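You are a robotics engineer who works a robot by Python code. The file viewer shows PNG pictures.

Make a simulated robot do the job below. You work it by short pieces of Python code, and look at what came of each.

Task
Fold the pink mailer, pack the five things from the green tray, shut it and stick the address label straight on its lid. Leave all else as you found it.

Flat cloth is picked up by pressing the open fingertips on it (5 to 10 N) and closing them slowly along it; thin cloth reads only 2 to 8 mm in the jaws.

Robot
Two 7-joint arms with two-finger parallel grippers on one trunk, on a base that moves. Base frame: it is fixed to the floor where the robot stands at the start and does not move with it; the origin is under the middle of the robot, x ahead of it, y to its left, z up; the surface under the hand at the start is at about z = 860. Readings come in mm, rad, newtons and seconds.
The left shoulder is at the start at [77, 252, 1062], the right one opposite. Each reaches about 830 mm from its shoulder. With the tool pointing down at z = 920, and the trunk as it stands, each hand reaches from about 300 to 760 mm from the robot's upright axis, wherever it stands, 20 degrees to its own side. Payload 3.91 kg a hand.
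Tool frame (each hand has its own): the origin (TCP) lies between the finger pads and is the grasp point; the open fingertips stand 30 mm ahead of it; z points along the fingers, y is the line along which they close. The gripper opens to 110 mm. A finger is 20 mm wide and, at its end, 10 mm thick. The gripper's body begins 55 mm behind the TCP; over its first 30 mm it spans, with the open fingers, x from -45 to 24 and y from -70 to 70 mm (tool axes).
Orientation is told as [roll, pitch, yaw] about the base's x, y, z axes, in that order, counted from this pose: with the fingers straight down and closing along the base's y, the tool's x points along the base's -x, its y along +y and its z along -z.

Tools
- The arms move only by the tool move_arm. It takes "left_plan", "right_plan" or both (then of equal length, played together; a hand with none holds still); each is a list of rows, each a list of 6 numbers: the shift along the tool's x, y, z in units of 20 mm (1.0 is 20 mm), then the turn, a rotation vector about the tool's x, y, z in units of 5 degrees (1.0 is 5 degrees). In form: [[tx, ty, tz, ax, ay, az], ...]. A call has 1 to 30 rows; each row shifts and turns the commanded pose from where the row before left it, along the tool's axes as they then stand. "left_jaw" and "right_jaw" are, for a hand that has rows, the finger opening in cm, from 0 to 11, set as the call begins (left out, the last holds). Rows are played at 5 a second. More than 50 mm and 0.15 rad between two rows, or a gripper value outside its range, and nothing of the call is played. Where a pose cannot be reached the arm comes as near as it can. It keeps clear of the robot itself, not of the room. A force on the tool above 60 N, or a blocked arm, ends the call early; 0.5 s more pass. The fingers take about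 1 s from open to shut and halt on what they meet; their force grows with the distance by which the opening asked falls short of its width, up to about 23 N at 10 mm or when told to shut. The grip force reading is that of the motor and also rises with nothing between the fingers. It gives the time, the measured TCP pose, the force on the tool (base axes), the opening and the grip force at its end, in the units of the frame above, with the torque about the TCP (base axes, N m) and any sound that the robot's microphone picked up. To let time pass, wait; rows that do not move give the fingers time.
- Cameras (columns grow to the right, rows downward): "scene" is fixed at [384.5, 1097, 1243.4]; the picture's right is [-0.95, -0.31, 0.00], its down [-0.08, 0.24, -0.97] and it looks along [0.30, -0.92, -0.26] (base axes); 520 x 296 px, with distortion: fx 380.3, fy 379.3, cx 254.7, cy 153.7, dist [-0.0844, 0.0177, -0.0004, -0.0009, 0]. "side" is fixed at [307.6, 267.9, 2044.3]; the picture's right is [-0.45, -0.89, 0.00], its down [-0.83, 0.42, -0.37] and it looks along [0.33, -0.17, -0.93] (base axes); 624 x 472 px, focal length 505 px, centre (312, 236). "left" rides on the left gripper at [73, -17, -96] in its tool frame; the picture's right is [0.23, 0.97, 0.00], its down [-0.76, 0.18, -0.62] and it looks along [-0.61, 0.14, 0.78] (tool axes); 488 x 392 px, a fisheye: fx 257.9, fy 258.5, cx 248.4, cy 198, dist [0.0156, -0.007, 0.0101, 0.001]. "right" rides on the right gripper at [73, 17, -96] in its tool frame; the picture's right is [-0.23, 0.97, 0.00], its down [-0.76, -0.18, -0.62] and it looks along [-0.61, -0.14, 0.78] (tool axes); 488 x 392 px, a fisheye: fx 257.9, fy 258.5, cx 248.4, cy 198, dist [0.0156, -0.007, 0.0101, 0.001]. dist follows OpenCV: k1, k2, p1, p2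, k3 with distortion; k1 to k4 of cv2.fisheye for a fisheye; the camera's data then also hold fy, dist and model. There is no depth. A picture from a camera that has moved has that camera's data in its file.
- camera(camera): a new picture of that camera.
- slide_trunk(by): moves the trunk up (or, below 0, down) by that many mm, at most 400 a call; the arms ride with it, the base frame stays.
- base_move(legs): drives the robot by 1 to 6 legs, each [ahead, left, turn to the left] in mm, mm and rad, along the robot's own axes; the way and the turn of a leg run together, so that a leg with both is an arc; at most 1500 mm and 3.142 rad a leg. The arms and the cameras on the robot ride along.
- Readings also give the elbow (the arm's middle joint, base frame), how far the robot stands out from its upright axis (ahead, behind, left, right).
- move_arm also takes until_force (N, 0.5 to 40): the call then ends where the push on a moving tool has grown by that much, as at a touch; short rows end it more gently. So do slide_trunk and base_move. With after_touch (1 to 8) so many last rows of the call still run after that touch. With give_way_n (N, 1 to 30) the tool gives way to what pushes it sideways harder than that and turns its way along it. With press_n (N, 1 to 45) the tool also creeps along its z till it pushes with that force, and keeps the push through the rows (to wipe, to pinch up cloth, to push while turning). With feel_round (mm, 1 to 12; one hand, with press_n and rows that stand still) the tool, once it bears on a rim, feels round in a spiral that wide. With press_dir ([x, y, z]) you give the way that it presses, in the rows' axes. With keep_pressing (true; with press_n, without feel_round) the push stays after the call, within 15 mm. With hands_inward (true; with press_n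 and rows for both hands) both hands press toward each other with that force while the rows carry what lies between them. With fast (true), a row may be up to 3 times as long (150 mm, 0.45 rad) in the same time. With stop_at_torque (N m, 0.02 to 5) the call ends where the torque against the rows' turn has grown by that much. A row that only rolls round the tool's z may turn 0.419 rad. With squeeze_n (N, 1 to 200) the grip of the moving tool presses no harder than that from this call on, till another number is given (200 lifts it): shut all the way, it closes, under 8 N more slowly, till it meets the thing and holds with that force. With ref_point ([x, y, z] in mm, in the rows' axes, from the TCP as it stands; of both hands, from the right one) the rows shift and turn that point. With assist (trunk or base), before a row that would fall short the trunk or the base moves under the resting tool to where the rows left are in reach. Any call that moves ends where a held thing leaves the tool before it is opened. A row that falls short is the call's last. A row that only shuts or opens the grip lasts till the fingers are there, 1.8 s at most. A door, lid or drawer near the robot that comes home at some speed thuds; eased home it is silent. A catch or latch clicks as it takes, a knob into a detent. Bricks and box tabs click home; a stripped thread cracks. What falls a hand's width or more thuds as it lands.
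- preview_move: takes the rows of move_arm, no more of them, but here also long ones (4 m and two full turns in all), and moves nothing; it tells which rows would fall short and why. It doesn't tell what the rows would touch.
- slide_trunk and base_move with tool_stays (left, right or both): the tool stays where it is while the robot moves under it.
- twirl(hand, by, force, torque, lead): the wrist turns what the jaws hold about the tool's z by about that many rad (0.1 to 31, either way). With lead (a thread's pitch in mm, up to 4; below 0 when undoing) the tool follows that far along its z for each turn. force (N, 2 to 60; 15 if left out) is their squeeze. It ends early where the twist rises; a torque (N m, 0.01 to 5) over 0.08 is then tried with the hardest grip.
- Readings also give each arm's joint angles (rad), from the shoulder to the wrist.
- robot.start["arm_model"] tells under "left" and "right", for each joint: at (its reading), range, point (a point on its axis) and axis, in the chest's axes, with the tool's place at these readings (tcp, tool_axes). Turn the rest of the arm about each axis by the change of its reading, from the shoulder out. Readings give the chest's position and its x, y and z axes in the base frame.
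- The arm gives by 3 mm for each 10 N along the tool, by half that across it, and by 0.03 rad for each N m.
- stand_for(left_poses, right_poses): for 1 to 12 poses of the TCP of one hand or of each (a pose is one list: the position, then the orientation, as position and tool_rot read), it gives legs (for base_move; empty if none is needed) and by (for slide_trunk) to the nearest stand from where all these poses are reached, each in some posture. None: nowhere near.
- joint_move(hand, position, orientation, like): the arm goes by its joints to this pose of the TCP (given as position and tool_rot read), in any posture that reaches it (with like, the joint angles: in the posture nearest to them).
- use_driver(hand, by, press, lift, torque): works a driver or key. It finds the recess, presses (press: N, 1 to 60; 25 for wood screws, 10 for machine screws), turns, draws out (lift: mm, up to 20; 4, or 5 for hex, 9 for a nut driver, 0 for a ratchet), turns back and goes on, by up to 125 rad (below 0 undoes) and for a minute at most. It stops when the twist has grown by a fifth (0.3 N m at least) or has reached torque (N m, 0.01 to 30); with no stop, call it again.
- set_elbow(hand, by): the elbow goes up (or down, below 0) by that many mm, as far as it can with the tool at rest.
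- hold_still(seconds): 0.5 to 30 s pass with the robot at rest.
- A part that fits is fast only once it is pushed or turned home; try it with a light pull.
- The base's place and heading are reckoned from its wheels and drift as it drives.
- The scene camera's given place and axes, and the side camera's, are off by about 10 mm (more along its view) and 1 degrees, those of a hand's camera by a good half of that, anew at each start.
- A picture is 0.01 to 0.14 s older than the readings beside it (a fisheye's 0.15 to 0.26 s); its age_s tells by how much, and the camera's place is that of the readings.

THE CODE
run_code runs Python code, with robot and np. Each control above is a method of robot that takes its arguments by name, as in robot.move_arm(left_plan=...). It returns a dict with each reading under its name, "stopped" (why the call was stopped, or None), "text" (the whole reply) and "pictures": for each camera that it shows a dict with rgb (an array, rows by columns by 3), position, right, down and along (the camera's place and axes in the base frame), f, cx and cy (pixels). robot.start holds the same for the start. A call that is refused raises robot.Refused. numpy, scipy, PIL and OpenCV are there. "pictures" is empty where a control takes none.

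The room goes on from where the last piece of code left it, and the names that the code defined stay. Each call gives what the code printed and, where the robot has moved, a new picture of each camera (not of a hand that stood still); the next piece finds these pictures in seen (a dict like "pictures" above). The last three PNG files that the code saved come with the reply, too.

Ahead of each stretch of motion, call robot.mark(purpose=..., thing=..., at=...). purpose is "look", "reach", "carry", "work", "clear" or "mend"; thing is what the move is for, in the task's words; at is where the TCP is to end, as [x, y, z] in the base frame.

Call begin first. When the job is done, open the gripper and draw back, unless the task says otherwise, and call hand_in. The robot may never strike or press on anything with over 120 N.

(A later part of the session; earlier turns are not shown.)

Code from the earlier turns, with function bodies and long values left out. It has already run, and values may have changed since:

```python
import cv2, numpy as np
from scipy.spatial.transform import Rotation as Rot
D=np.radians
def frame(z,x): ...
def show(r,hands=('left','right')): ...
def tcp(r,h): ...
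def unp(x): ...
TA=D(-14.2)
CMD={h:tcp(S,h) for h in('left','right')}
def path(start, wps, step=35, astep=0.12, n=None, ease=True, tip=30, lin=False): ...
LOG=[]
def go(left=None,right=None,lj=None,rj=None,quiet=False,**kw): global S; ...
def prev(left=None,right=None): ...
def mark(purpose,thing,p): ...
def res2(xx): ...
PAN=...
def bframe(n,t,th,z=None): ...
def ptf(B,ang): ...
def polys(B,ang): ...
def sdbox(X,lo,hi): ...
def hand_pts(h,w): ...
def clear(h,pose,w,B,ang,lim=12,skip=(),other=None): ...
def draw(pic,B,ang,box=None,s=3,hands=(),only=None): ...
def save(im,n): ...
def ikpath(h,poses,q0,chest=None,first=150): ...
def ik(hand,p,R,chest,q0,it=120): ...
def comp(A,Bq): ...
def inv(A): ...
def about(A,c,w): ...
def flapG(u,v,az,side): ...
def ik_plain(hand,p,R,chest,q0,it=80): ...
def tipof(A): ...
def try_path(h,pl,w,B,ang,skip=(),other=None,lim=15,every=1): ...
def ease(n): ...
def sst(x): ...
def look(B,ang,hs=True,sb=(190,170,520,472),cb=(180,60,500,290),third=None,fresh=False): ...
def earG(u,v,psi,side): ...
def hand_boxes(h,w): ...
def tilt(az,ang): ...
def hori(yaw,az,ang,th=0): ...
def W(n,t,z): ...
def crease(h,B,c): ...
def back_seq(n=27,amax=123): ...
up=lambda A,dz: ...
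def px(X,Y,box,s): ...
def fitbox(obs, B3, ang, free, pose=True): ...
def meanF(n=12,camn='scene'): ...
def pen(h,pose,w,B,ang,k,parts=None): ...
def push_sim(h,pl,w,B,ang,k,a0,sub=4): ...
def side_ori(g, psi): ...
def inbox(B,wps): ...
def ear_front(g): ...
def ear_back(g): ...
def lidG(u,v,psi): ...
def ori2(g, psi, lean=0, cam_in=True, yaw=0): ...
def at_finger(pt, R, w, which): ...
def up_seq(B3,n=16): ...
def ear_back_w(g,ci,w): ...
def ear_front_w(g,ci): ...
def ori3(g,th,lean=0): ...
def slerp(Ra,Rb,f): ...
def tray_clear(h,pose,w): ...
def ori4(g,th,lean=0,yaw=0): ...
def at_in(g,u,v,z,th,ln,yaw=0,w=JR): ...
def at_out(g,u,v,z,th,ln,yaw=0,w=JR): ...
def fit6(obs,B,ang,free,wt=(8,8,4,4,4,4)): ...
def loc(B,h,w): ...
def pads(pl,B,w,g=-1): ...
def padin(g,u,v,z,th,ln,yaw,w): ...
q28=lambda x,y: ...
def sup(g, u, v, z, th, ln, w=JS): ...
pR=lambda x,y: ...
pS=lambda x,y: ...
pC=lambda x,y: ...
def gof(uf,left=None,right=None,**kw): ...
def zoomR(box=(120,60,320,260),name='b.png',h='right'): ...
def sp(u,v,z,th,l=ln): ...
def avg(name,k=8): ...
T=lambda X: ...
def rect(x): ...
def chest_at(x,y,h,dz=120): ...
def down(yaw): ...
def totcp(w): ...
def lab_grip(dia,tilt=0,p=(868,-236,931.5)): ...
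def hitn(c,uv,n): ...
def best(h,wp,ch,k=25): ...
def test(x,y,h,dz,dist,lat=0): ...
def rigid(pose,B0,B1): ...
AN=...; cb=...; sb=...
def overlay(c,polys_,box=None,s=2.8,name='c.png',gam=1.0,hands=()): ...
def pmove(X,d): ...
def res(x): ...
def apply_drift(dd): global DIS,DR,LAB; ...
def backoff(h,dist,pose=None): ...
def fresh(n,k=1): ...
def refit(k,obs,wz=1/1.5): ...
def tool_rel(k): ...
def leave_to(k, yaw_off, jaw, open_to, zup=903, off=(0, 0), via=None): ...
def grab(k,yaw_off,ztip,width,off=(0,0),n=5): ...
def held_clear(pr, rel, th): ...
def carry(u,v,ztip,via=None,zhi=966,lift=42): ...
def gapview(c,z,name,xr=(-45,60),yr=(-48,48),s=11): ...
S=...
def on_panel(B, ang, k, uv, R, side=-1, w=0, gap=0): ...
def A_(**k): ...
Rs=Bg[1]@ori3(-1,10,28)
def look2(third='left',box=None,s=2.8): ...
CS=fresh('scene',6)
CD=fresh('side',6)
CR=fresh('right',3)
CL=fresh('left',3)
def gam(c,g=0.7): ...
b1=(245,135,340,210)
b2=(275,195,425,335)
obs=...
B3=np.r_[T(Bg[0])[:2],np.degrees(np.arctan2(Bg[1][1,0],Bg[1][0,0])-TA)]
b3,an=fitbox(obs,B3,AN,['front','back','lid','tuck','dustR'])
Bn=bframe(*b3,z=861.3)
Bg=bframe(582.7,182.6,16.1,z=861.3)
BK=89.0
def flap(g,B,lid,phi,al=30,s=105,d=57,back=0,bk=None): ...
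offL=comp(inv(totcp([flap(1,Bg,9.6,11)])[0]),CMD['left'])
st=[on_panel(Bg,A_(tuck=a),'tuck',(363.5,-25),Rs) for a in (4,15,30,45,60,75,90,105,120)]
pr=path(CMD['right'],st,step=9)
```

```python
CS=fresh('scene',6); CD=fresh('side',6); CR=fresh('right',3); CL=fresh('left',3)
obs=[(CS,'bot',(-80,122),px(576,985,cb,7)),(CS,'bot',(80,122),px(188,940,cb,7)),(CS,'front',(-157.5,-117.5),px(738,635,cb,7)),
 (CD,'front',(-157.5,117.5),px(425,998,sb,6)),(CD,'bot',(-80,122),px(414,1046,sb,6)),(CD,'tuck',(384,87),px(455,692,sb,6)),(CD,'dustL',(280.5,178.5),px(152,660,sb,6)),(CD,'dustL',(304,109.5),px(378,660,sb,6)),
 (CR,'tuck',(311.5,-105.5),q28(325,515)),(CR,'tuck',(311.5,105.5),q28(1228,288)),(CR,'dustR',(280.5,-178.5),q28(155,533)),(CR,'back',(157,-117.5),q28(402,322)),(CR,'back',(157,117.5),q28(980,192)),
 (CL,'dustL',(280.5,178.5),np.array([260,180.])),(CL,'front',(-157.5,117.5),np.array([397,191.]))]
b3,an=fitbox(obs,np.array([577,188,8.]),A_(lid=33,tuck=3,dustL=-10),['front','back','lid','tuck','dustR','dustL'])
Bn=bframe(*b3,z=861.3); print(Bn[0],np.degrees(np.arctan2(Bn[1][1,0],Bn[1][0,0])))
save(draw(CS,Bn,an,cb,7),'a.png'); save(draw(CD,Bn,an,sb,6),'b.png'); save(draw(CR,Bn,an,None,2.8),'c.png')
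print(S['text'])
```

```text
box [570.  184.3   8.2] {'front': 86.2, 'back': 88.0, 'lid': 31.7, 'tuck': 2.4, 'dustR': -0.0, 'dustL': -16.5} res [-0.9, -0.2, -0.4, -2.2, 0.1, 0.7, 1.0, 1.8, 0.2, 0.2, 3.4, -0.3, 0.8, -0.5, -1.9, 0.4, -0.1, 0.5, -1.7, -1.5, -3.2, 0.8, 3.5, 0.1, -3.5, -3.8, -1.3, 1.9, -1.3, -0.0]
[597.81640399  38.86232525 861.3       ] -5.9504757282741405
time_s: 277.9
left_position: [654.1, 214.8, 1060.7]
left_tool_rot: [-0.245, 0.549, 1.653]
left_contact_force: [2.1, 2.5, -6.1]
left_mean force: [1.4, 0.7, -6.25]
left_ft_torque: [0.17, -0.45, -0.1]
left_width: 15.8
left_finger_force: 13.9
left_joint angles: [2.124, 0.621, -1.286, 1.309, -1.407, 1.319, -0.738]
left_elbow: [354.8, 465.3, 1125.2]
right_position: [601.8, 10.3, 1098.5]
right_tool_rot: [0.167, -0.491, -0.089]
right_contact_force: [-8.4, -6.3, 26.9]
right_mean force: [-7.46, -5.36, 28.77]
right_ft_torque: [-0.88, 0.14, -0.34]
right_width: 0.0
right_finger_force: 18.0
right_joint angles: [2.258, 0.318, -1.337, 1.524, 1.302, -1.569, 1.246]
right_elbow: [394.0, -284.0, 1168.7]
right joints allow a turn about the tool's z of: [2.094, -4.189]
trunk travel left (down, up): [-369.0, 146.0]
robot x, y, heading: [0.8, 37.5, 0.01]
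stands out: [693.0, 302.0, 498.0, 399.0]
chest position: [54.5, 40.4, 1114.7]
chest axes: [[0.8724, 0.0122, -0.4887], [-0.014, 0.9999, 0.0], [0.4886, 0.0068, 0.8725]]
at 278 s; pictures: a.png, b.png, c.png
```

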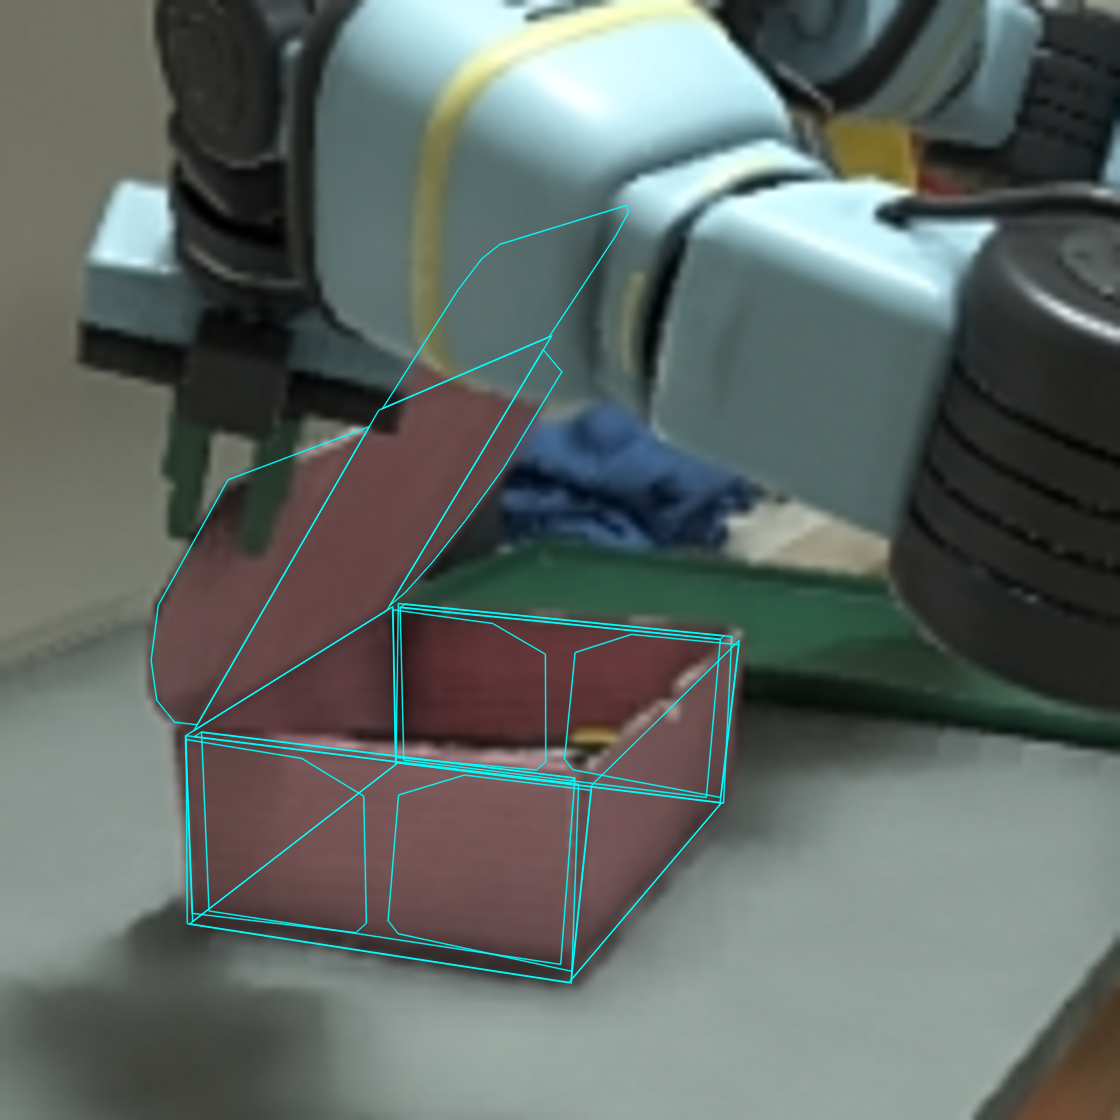

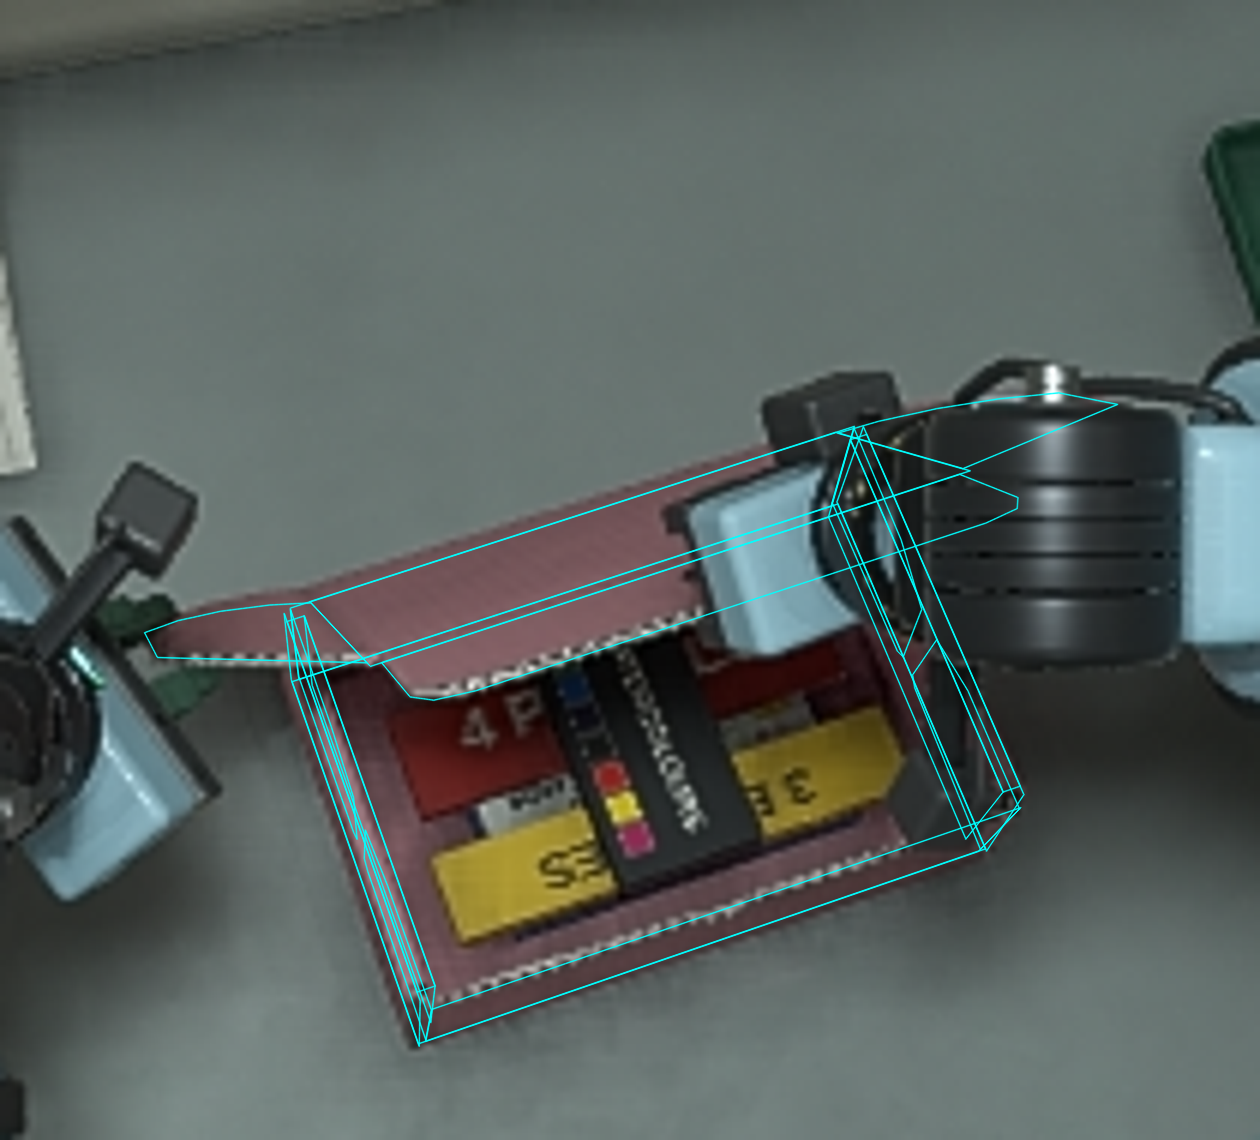

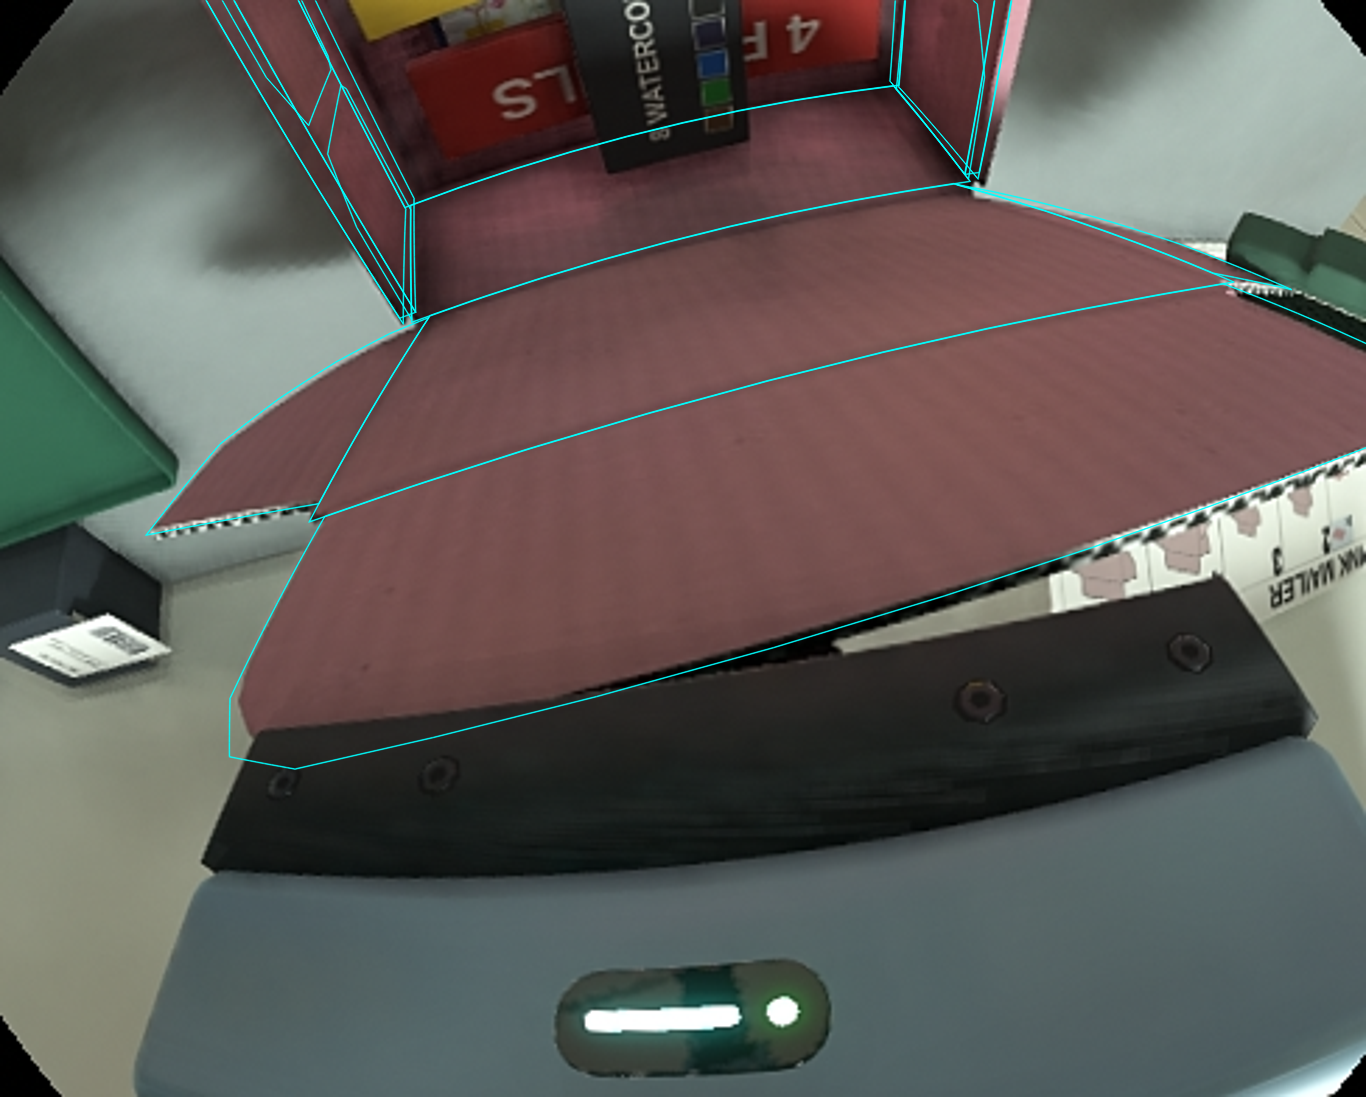

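```python
def mom(r,h,B,ang,k='lid'):
    p,R=ptf(B,ang)[k]; c=p+R@np.r_[PAN[k][1][0],0.]; ax=R[:,1]
    F=np.array(r.get(h+'_mean force',r[h+'_contact_force'])); Tq=np.array(r[h+'_ft_torque']); P=np.array(r[h+'_position'])
    return round(float((Tq+np.cross((P-c)/1000,F))@ax),3),F.round(1).tolist(),Tq.tolist()
for r in LOG[-6:-1]: print(r['time_s'],r['left_position'],r['left_width'],mom(r,'left',Bg,AN),mom(r,'right',Bg,AN)[1:])
print(mom(S,'left',Bn,an),mom(S,'right',Bn,an),mom(S,'right',Bn,an,'tuck'))
print(len(LOG))
for i,r in enumerate(LOG[:60]):
    print(i,r['time_s'],*[(h[0],np.round(r[h+'_position']).astype(int).tolist(),r[h+'_width'],np.round(r.get(h+'_mean force',r[h+'_contact_force']),1).tolist(),r[h+'_ft_torque']) for h in('left','right')])
```

```text
, [-1.2, -0.8, -0.2], [0.04, -0.02, 0.04]) ('r', [303, 155, 862], 29.7, [0.0, 0.9, -0.3], [0.0, -0.01, 0.0])
5 24.1 ('l', [528, 330, 1034], 39.6, [0.0, -0.2, 0.3], [0.04, -0.01, 0.0]) ('r', [303, 155, 862], 2.6, [0.2, 0.2, 0.0], [0.01, 0.01, 0.01])
6 29.8 ('l', [528, 330, 1034], 39.6, [0.2, -0.3, 0.0], [-0.05, 0.0, -0.01]) ('r', [368, 86, 918], 2.6, [0.6, 0.1, 3.1], [-0.04, -0.06, -0.05])
7 36.2 ('l', [339, 456, 862], 33.7, [0.4, 0.2, 0.2], [0.0, 0.01, 0.01]) ('r', [355, 56, 934], 2.6, [0.1, -0.2, 3.5], [-0.01, 0.05, -0.1])
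8 37.7 ('l', [352, 399, 859], 33.7, [0.8, -0.4, -0.1], [-0.03, 0.0, -0.02]) ('r', [355, 56, 934], 2.6, [-0.8, -0.6, 3.9], [0.0, -0.03, -0.1])
9 38.4 ('l', [352, 399, 861], 2.3, [-0.4, 0.6, 1.7], [-0.24, -0.14, 0.06]) ('r', [355, 56, 934], 2.6, [-0.6, -0.8, 4.1], [0.03, -0.02, -0.09])
10 44.3 ('l', [407, 346, 915], 2.4, [-0.2, -0.0, 5.7], [0.18, 0.05, 0.31]) ('r', [314, 62, 930], 2.6, [-2.8, -2.2, 4.1], [-0.16, 0.12, 0.04])
11 46.6 ('l', [443, 352, 925], 26.6, [0.8, 0.2, 0.2], [-0.02, 0.0, 0.02]) ('r', [339, 67, 933], 2.6, [-0.8, -0.9, -0.5], [0.1, 0.02, 0.1])
12 51.5 ('l', [386, 265, 922], 69.9, [-0.9, 0.8, 1.0], [0.01, 0.0, 0.09]) ('r', [339, 67, 932], 2.6, [-0.8, -1.7, 1.6], [0.13, -0.08, -0.09])
13 53.9 ('l', [265, 319, 932], 0.0, [0.1, 0.4, 0.7], [0.0, -0.02, -0.02]) ('r', [339, 67, 932], 2.6, [-0.6, 0.6, 0.7], [0.14, -0.06, -0.01])
14 57.7 ('l', [536, 319, 943], 27.7, [0.7, 1.0, 0.6], [-0.04, 0.01, 0.0]) ('r', [339, 67, 932], 2.6, [0.5, -0.6, -0.1], [0.1, -0.05, 0.03])
15 61.3 ('l', [497, 254, 954], 14.1, [0.5, 0.3, -0.7], [0.02, 0.01, -0.03]) ('r', [294, 105, 932], 2.6, [-1.0, 1.0, -0.8], [-0.05, -0.03, 0.19])
16 62.2 ('l', [496, 255, 952], 2.4, [0.8, -0.8, 0.0], [0.02, 0.0, 0.08]) ('r', [294, 104, 932], 2.6, [-1.0, 0.4, 0.4], [0.0, 0.03, 0.23])
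17 65.5 ('l', [499, 254, 953], 3.0, [7.3, -1.5, 0.2], [-0.11, -0.18, 0.52]) ('r', [374, 100, 933], 63.2, [-10.2, 1.5, 37.8], [0.09, 1.1, -0.06])
18 70.9 ('l', [498, 255, 953], 2.6, [0.6, -0.4, 0.8], [0.08, 0.05, 0.01]) ('r', [287, 92, 956], 63.5, [-0.4, -0.2, -0.4], [-0.02, -0.01, -0.02])
19 76.2 ('l', [498, 255, 953], 2.4, [0.7, 1.0, 0.3], [0.0, 0.08, -0.03]) ('r', [378, 68, 920], 43.6, [-0.5, -0.8, -0.0], [0.04, -0.01, -0.01])
20 81.5 ('l', [493, 256, 951], 2.4, [0.8, 1.1, 0.3], [-0.03, 0.06, -0.1]) ('r', [303, 98, 935], 43.7, [-0.7, -0.9, 0.1], [-0.04, -0.02, -0.04])
21 85.7 ('l', [493, 256, 951], 2.2, [0.5, 0.1, -0.5], [-0.04, 0.05, 0.07]) ('r', [237, -147, 845], 49.7, [0.4, 0.3, -0.7], [0.0, 0.03, -0.02])
22 88.1 ('l', [493, 256, 951], 2.2, [2.1, 1.7, -0.2], [-0.17, 0.12, 0.1]) ('r', [250, -81, 949], 49.4, [-1.2, -0.7, -1.1], [-0.02, 0.01, -0.03])
23 90.5 ('l', [495, 257, 952], 2.6, [1.1, 2.7, 0.2], [-0.06, 0.1, -0.32]) ('r', [252, 61, 978], 79.1, [-0.5, -1.4, -0.6], [0.0, 0.04, -0.11])
24 93.5 ('l', [494, 260, 950], 2.6, [6.8, 4.8, -0.8], [-0.17, -0.07, 0.17]) ('r', [300, 105, 959], 79.1, [-13.6, -5.3, 22.7], [-0.06, -0.61, -0.29])
25 96.8 ('l', [494, 257, 952], 2.6, [1.4, 0.3, -0.1], [-0.1, 0.09, 0.08]) ('r', [286, 75, 979], 79.7, [-2.5, -0.4, 0.2], [-0.08, 0.06, 0.02])
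26 99.4 ('l', [494, 256, 952], 2.6, [-0.2, -1.0, 0.3], [-0.12, 0.08, 0.07]) ('r', [240, -26, 960], 79.2, [-0.3, 0.1, 0.9], [0.01, -0.01, -0.03])
27 102.4 ('l', [494, 257, 951], 2.6, [3.0, 1.1, -0.7], [0.01, -0.01, 0.07]) ('r', [277, 68, 971], 50.9, [-1.5, -0.4, 0.2], [-0.02, 0.03, 0.0])
28 104.3 ('l', [493, 256, 952], 2.6, [0.0, -0.7, 0.8], [-0.05, 0.06, -0.01]) ('r', [285, 83, 975], 77.6, [0.7, -0.3, -0.1], [0.0, -0.02, 0.0])
29 107.5 ('l', [499, 262, 952], 9.9, [9.1, 9.6, -0.2], [-0.11, -0.13, 1.0]) ('r', [363, 50, 965], 80.4, [-9.5, -8.7, 0.6], [-0.26, 0.29, -0.34])
30 111.6 ('l', [501, 264, 951], 2.4, [-0.1, -0.5, -0.5], [-0.04, 0.06, 0.0]) ('r', [479, -101, 1022], 77.9, [1.3, -1.2, -0.5], [0.0, -0.03, -0.01])
31 114.4 ('l', [501, 264, 951], 2.4, [-0.2, 0.4, 0.3], [-0.05, 0.12, -0.03]) ('r', [401, -81, 942], 45.4, [-0.8, 0.2, 0.0], [0.03, 0.01, 0.0])
32 117.4 ('l', [502, 267, 952], 2.7, [2.9, 4.6, -0.4], [0.11, -0.09, 0.34]) ('r', [424, 18, 949], 46.1, [-2.0, -4.0, 0.6], [-0.04, 0.05, -0.13])
33 119.8 ('l', [500, 265, 952], 2.6, [2.1, 3.0, 0.5], [0.13, -0.06, 0.5]) ('r', [437, 20, 949], 46.1, [-3.6, -2.6, 2.3], [-0.05, -0.03, -0.11])
34 123.6 ('l', [500, 264, 951], 2.9, [1.1, 2.0, 0.7], [0.18, 0.03, 0.01]) ('r', [442, 42, 930], 46.9, [-0.3, -3.0, 3.8], [-0.08, -0.06, -0.1])
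35 126.1 ('l', [499, 261, 951], 2.9, [-0.5, -5.0, 0.1], [-0.17, -0.04, 0.13]) ('r', [445, 25, 914], 22.5, [0.6, 5.0, 1.8], [0.16, 0.0, -0.02])
36 128.9 ('l', [500, 263, 952], 2.9, [-0.3, -1.6, 0.2], [0.13, 0.08, 0.02]) ('r', [444, 21, 910], 9.1, [0.3, 1.3, 2.0], [0.08, -0.11, 0.01])
37 131.1 ('l', [500, 264, 952], 2.9, [2.1, 0.3, 0.3], [0.15, 0.02, 0.09]) ('r', [444, 22, 905], 9.1, [-1.5, -1.4, 21.6], [0.06, 0.03, 0.06])
38 133.5 ('l', [500, 264, 952], 2.9, [0.8, 0.7, -0.2], [-0.22, -0.07, 0.04]) ('r', [445, 22, 901], 9.4, [-0.4, 0.4, 2.0], [0.03, 0.37, 0.02])
39 137.8 ('l', [334, 311, 931], 69.8, [-0.4, -0.2, -0.3], [-0.01, -0.01, 0.02]) ('r', [445, 22, 901], 9.3, [0.9, -1.7, 5.4], [-0.05, 0.51, 0.01])
40 141.1 ('l', [422, 224, 934], 69.7, [-0.2, 0.9, 0.1], [0.01, 0.01, -0.01]) ('r', [445, 22, 901], 9.3, [1.0, -0.8, 5.8], [-0.05, 0.58, -0.1])
41 142.1 ('l', [421, 224, 933], 80.3, [0.0, 0.3, 0.8], [0.0, 0.0, 0.02]) ('r', [445, 22, 901], 9.3, [0.8, -1.0, 6.0], [-0.08, 0.57, -0.02])
42 146.1 ('l', [368, 469, 846], 45.9, [0.3, 0.4, -0.3], [-0.02, -0.04, -0.04]) ('r', [445, 22, 901], 9.3, [1.0, -1.0, 6.1], [-0.03, 0.55, 0.02])
43 153.8 ('l', [408, 364, 967], 45.8, [-0.4, 1.2, 0.3], [-0.01, -0.05, -0.04]) ('r', [445, 22, 902], 9.3, [1.9, -2.0, 5.4], [-0.08, 0.61, -0.11])
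44 158.1 ('l', [430, 271, 959], 45.8, [-0.6, 3.4, 2.7], [-0.06, -0.02, -0.02]) ('r', [446, 20, 901], 9.3, [1.5, -3.4, 5.7], [-0.15, 0.63, -0.29])
45 161.0 ('l', [436, 242, 951], 47.0, [-0.9, 1.8, 0.4], [-0.03, 0.02, 0.05]) ('r', [446, 20, 900], 9.3, [0.5, -0.3, -0.6], [0.08, 0.11, 0.07])
46 161.9 ('l', [438, 240, 945], 46.3, [-2.2, -0.1, 4.0], [-0.06, 0.05, 0.01]) ('r', [446, 20, 900], 9.3, [0.5, -0.4, 0.1], [0.03, -0.08, -0.11])
47 163.1 ('l', [442, 238, 925], 46.3, [0.7, -1.1, 2.3], [-0.11, -0.03, 0.0]) ('r', [446, 20, 900], 9.3, [0.2, 0.8, 0.0], [0.1, -0.07, -0.04])
48 164.5 ('l', [439, 247, 915], 28.1, [0.6, -2.8, 0.8], [-0.06, -0.04, -0.04]) ('r', [445, 21, 899], 9.3, [0.1, 2.8, -0.4], [0.08, 0.12, 0.05])
49 165.7 ('l', [438, 250, 914], 25.0, [0.2, -8.9, 11.9], [-0.41, -0.03, -0.11]) ('r', [445, 21, 899], 9.3, [-0.1, 3.9, 0.5], [0.11, 0.3, -0.06])
50 167.7 ('l', [439, 253, 916], 23.2, [-0.2, -7.1, -0.2], [-0.48, 0.01, 0.01]) ('r', [446, 22, 900], 9.3, [0.1, 7.4, -0.2], [0.21, 0.06, -0.1])
51 169.5 ('l', [438, 254, 917], 9.0, [-0.3, -0.8, 0.6], [-0.01, 0.04, 0.05]) ('r', [445, 18, 900], 9.3, [0.6, 0.9, 0.5], [0.02, 0.05, -0.03])
52 172.7 ('l', [439, 254, 899], 9.3, [0.7, 2.1, 2.6], [-0.07, 0.4, -0.08]) ('r', [446, 19, 901], 9.3, [0.8, -1.6, 0.4], [0.04, -0.13, 0.03])
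53 174.0 ('l', [439, 254, 918], 9.3, [-1.1, -1.9, -0.5], [-0.16, 0.31, -0.06]) ('r', [447, 19, 921], 9.3, [0.3, 0.4, -1.2], [0.06, -0.31, 0.05])
54 176.8 ('l', [544, 150, 917], 9.3, [0.2, -0.9, 0.0], [-0.23, 0.24, -0.07]) ('r', [612, -77, 920], 9.3, [0.0, 0.3, -1.0], [0.21, -0.25, 0.02])
55 179.3 ('l', [630, 152, 900], 9.3, [-3.1, -1.0, 4.0], [0.05, 0.44, -0.01]) ('r', [612, -83, 900], 9.3, [0.6, 0.2, 0.2], [0.08, 0.15, -0.12])
56 182.1 ('l', [591, 155, 983], 69.9, [0.3, 0.2, -0.2], [0.01, 0.0, 0.02]) ('r', [573, -84, 983], 109.7, [0.6, -0.3, -0.4], [-0.03, 0.0, 0.02])
57 185.5 ('l', [669, 238, 1114], 69.9, [0.7, 0.0, 0.4], [0.02, -0.01, -0.03]) ('r', [409, -306, 950], 109.7, [0.0, 0.2, 0.1], [-0.02, -0.01, 0.0])
58 186.8 ('l', [670, 238, 1116], 69.9, [-0.4, 0.1, 0.1], [0.03, -0.02, 0.01]) ('r', [421, -308, 915], 109.7, [-0.3, 0.0, -0.1], [-0.01, -0.01, -0.02])
59 188.8 ('l', [669, 238, 1115], 69.9, [0.1, 0.0, -0.1], [0.02, 0.01, -0.02]) ('r', [423, -310, 894], 109.8, [0.5, -0.4, 0.1], [-0.03, 0.03, 0.01])
at 278 s; pictures: none, as the robot has not moved
```

```python
for r in LOG[-7:-1]: print(r['time_s'],r['left_position'],r['left_width'],mom(r,'left',Bg,AN),mom(r,'right',Bg,AN)[1:])
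print(mom(S,'left',Bn,an),mom(S,'right',Bn,an),mom(S,'right',Bn,an,'tuck'))
for r in LOG[56:-7]:
    if r['right_width']<60: print(r['time_s'],r['right_width'],np.round(r.get('right_mean force',r['right_contact_force']),1).tolist(),round(r['right_position'][2]))
```

```text
262.5 [669.6, 237.0, 1114.4] 69.9 (0.025, [0.1, -0.4, 0.6], [-0.04, 0.0, 0.02]) ([0.7, -0.3, -0.3], [0.02, 0.02, 0.01])
264.7 [669.4, 237.0, 1114.5] 69.9 (-0.094, [-0.6, 0.3, 1.4], [0.0, -0.01, -0.02]) ([0.1, -0.7, 0.4], [0.04, 0.02, -0.01])
266.3 [680.2, 215.0, 1067.1] 80.0 (-0.056, [-0.3, 0.6, 0.0], [0.0, -0.02, 0.02]) ([-0.2, -0.2, -0.7], [0.04, 0.01, 0.02])
268.3 [680.4, 215.3, 1067.3] 40.0 (0.084, [0.7, 0.5, 1.0], [0.03, -0.01, -0.02]) ([0.1, 0.3, -0.2], [0.0, 0.0, 0.01])
271.5 [680.4, 215.1, 1067.4] 2.2 (0.164, [0.8, -0.2, 1.0], [0.04, 0.06, -0.07]) ([0.3, 0.0, -0.5], [0.01, -0.03, 0.01])
273.4 [652.3, 215.8, 1064.4] 2.2 (0.37, [1.0, -0.7, 2.0], [0.17, 0.19, -0.04]) ([-0.5, -0.1, -0.2], [-0.02, 0.0, 0.02])
(-0.544, [1.4, 0.7, -6.2], [0.17, -0.45, -0.1]) (1.105, [-7.5, -5.4, 28.8], [-0.88, 0.14, -0.34]) (-0.182, [-7.5, -5.4, 28.8], [-0.88, 0.14, -0.34])
213.1 47.5 [0.4, 0.8, -0.6] 924
214.7 47.1 [0.3, -0.9, 0.8] 910
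216.0 47.5 [-0.5, -0.2, -0.3] 910
216.8 47.5 [-0.3, -0.4, 0.9] 907
218.8 48.1 [-2.2, -0.5, 5.5] 906
220.7 47.5 [-0.7, 0.0, -0.2] 894
221.7 34.4 [0.2, -0.1, -0.2] 894
226.8 34.4 [0.0, -0.1, -0.7] 910
227.3 34.4 [0.7, -0.6, 4.6] 912
229.6 45.4 [-0.1, -0.3, 0.0] 994
232.8 57.5 [0.2, 0.5, 0.1] 1016
234.7 57.5 [0.1, -0.3, -0.4] 936
236.0 57.5 [0.9, -0.4, -0.5] 923
238.0 57.4 [-1.4, 0.0, 1.5] 895
238.8 44.1 [0.4, 0.2, 2.2] 895
243.5 44.1 [-0.1, 0.7, 0.2] 938
246.2 44.1 [-0.2, -0.5, 0.2] 911
247.9 50.0 [-0.8, -0.5, 0.8] 991
257.5 59.1 [-0.0, 0.2, 0.2] 894
at 278 s; pictures: none, as the robot has not moved
```

```python
Bg=Bn; BK=88.0; AN.update(an); AN['back']=BK
def tuckg(B,lid,th,al=45,r=36,vv=68,back=0):
    p,R=ptf(B,{'back':BK,'lid':lid,'tuck':th})['tuck']; g=-1
    z=-np.array([np.cos(D(al)),g*np.sin(D(al)),0]); x=g*np.array([np.sin(D(al)),-g*np.cos(D(al)),0])
    return (p+R@(np.array([311.5+r,g*vv,0])-back*z),R@frame(z,x))
for al in (45,55):
  for lid in (13,3):
    print('al',al,'lid',lid)
    ths=list(range(0,121,15)); pl=totcp([tuckg(Bg,lid,t,al) for t in ths])
    mid=path(CMD['right'],[tuckg(Bg,lid,0,al)],step=40)
    os_=ikpath('right',mid+pl,S['right_joint angles'],first=25)[len(mid):]
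    for t,q,o in list(zip(ths,pl,os_))[::2]: print(t,q[0].round(0),o[0].round(1),round(o[1],1),round(o[2],2),clear('right',q,2.6,Bg,A_(lid=lid,tuck=t,dustL=15),lim=25,skip=(('tuck','f'),))[:3])
```

```text
al 45 lid 13
0 [ 630.  -54. 1147.] [ 2.1  0.5 -1.   1.3  1.8 -1.4 -0.7] 0.0 0.62 []
30 [ 603.  -51. 1134.] [ 2.   0.7 -1.   1.8  1.4 -1.1 -0.7] 0.0 0.72 []
60 [ 587.  -50. 1110.] [ 1.8  0.8 -1.   2.1  0.8 -0.8 -0.6] 0.0 0.43 []
90 [ 585.  -49. 1080.] [ 1.4  0.8 -0.9  2.1  0.1 -0.5 -0.6] 0.0 0.41 []
120 [ 598.  -51. 1053.] [ 1.   0.5 -0.5  1.9 -0.6  0.1 -0.8] 0.0 0.66 [(9, 'outR', 'body'), (9, 'spR', 'body'), (13, 'inR', 'body')]
al 45 lid 3
0 [ 666.  -58. 1151.] [ 2.2  0.4 -1.   0.9  1.9 -1.5 -0.8] 0.0 0.47 []
30 [ 638.  -55. 1143.] [ 2.   0.6 -1.   1.5  1.6 -1.2 -0.8] 0.0 0.84 []
60 [ 617.  -53. 1121.] [ 1.9  0.7 -1.   1.9  1.1 -0.9 -0.7] 0.0 0.61 []
90 [ 610.  -52. 1093.] [ 1.6  0.8 -1.   2.   0.4 -0.5 -0.7] 0.0 0.48 []
120 [ 618.  -53. 1064.] [ 1.2  0.6 -0.7  1.9 -0.3 -0.1 -0.8] 0.0 0.65 [(19, 'lid', 'f+'), (22, 'outR', 'body'), (22, 'spR', 'body')]
al 55 lid 13
0 [ 630.  -58. 1143.] [ 2.   0.5 -0.9  1.3  1.8 -1.3 -0.8] 0.0 0.69 []
30 [ 605.  -55. 1131.] [ 1.8  0.7 -0.9  1.8  1.5 -1.  -0.9] 0.0 0.76 []
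60 [ 590.  -53. 1108.] [ 1.6  0.8 -0.9  2.   1.1 -0.7 -1. ] 0.0 0.52 []
90 [ 588.  -53. 1081.] [ 1.4  0.8 -0.9  2.   0.7 -0.3 -1.2] 0.0 0.5 []
120 [ 600.  -54. 1056.] [ 1.3  0.7 -0.9  1.8  0.3  0.2 -1.4] 0.0 0.71 [(18, 'lid', 'f+'), (21, 'dustR', 'body'), (23, 'outR', 'body')]
al 55 lid 3
0 [ 666.  -61. 1147.] [ 2.   0.4 -0.9  1.   1.9 -1.5 -0.8] 0.0 0.54 []
30 [ 640.  -59. 1139.] [ 1.9  0.6 -0.9  1.5  1.7 -1.1 -0.9] 0.0 0.87 []
60 [ 621.  -57. 1120.] [ 1.7  0.7 -0.9  1.8  1.3 -0.8 -1.1] 0.0 0.69 []
90 [ 614.  -56. 1093.] [ 1.5  0.8 -0.9  1.9  1.  -0.4 -1.3] 0.0 0.58 []
120 [ 621.  -57. 1066.] [ 1.4  0.7 -1.   1.8  0.7  0.1 -1.5] 0.0 0.72 [(18, 'lid', 'f+'), (21, 'dustR', 'body'), (24, 'lid', 'f-')]
at 278 s; pictures: none, as the robot has not moved
```

```python
t0,R_=tipof(CMD['right'])
pre=tuckg(Bg,12,0,50,back=85)
wps=[(t0+[14,0,32],R_),(np.array([660,5,1150.]),R_),(np.array([668,-25,1195.]),slerp(R_,pre[1],0.25)),(pre[0]+[10,15,22],slerp(R_,pre[1],0.7)),pre]
pr=path(CMD['right'],wps,step=22,astep=0.12)
print(t0.round(),pre[0].round(),len(pr))
try_path('right',pr,60,Bg,A_(lid=12,dustL=15),every=2,other=('left',CMD['left'],2))
r=prev(right=pr)
if 'every row' in r['text']:
    mark('mend','tuck flap of the pink mailer',pr[-1][0])
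    go(right=pr,left=[CMD['left']],rj=60,lj=0,squeeze_n=200)
    AN.update(lid=12,dustL=15,tuck=0); look2('right')
```

```text
[ 616.   14. 1072.] [ 623.  -98. 1181.] 20
0 [ 596.  165. 1079.] [ 2.3  0.3 -1.4  1.5  1.4 -1.5  1.2] 0.0 0.48 []
2 [ 612.  169. 1112.] [ 2.4  0.3 -1.4  1.4  1.4 -1.5  1.2] 0.0 0.48 [(-1, 'tuck', 'f-'), (3, 'tuck', 'f+'), (5, 'tuck', 'F-')]
4 [ 637.  168. 1146.] [ 2.4  0.2 -1.4  1.2  1.4 -1.6  1. ] 0.0 0.45 [(2, 'tuck', 'f+'), (3, 'tuck', 'F-'), (4, 'tuck', 'F+')]
6 [ 647.  156. 1178.] [ 2.4  0.3 -1.3  1.2  1.5 -1.5  0.8] 0.0 0.48 []
8 [ 654.  137. 1196.] [ 2.4  0.4 -1.2  1.2  1.5 -1.5  0.5] 0.0 0.52 []
10 [ 651.  115. 1200.] [ 2.3  0.5 -1.1  1.3  1.5 -1.4  0.3] 0.0 0.56 []
12 [ 641.   92. 1202.] [ 2.3  0.6 -1.1  1.4  1.6 -1.4  0.1] 0.0 0.58 []
14 [ 634.   75. 1203.] [ 2.2  0.6 -1.   1.4  1.7 -1.4 -0.2] 0.0 0.58 []
16 [ 630.   65. 1196.] [ 2.2  0.6 -1.   1.3  1.8 -1.4 -0.5] 0.0 0.56 []
18 [ 628.   59. 1183.] [ 2.1  0.6 -0.9  1.3  1.9 -1.5 -0.7] 0.0 0.53 []
19 [ 628.   58. 1181.] [ 2.1  0.6 -0.9  1.3  1.9 -1.5 -0.8] 0.0 0.52 []
every row is in reach
left off plan [-0.8  1.5 -2.2] 0.58
right off plan [  5.9   1.8 -17.5] 1.75
t 282.2 stopped None
  left [ 653.   216.3 1062.4] [-12.8  31.7  95.2] F [-0.4, -0.7, -0.5] T [-0.03, 0.09, -0.16] w 3.0 g 7.7 q [ 2.12  0.62 -1.28  1.3  -1.39  1.33 -0.75]
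  right [ 623.4 -119.8 1182.2] [-15.3 -50.5  96.6] F [-0.3, -0.3, 0.6] T [0.01, 0.07, -0.02] w 59.8 g 0.1 q [ 2.05  0.6  -0.86  1.26  1.88 -1.49 -0.8 ]
  > left joints allow a turn about the tool's z of: [2.269, -3.84]
  > right joints allow a turn about the tool's z of: [4.014, -2.094]
at 282 s; pictures: scene, right, left, side, a.png, b.png, c.png
```

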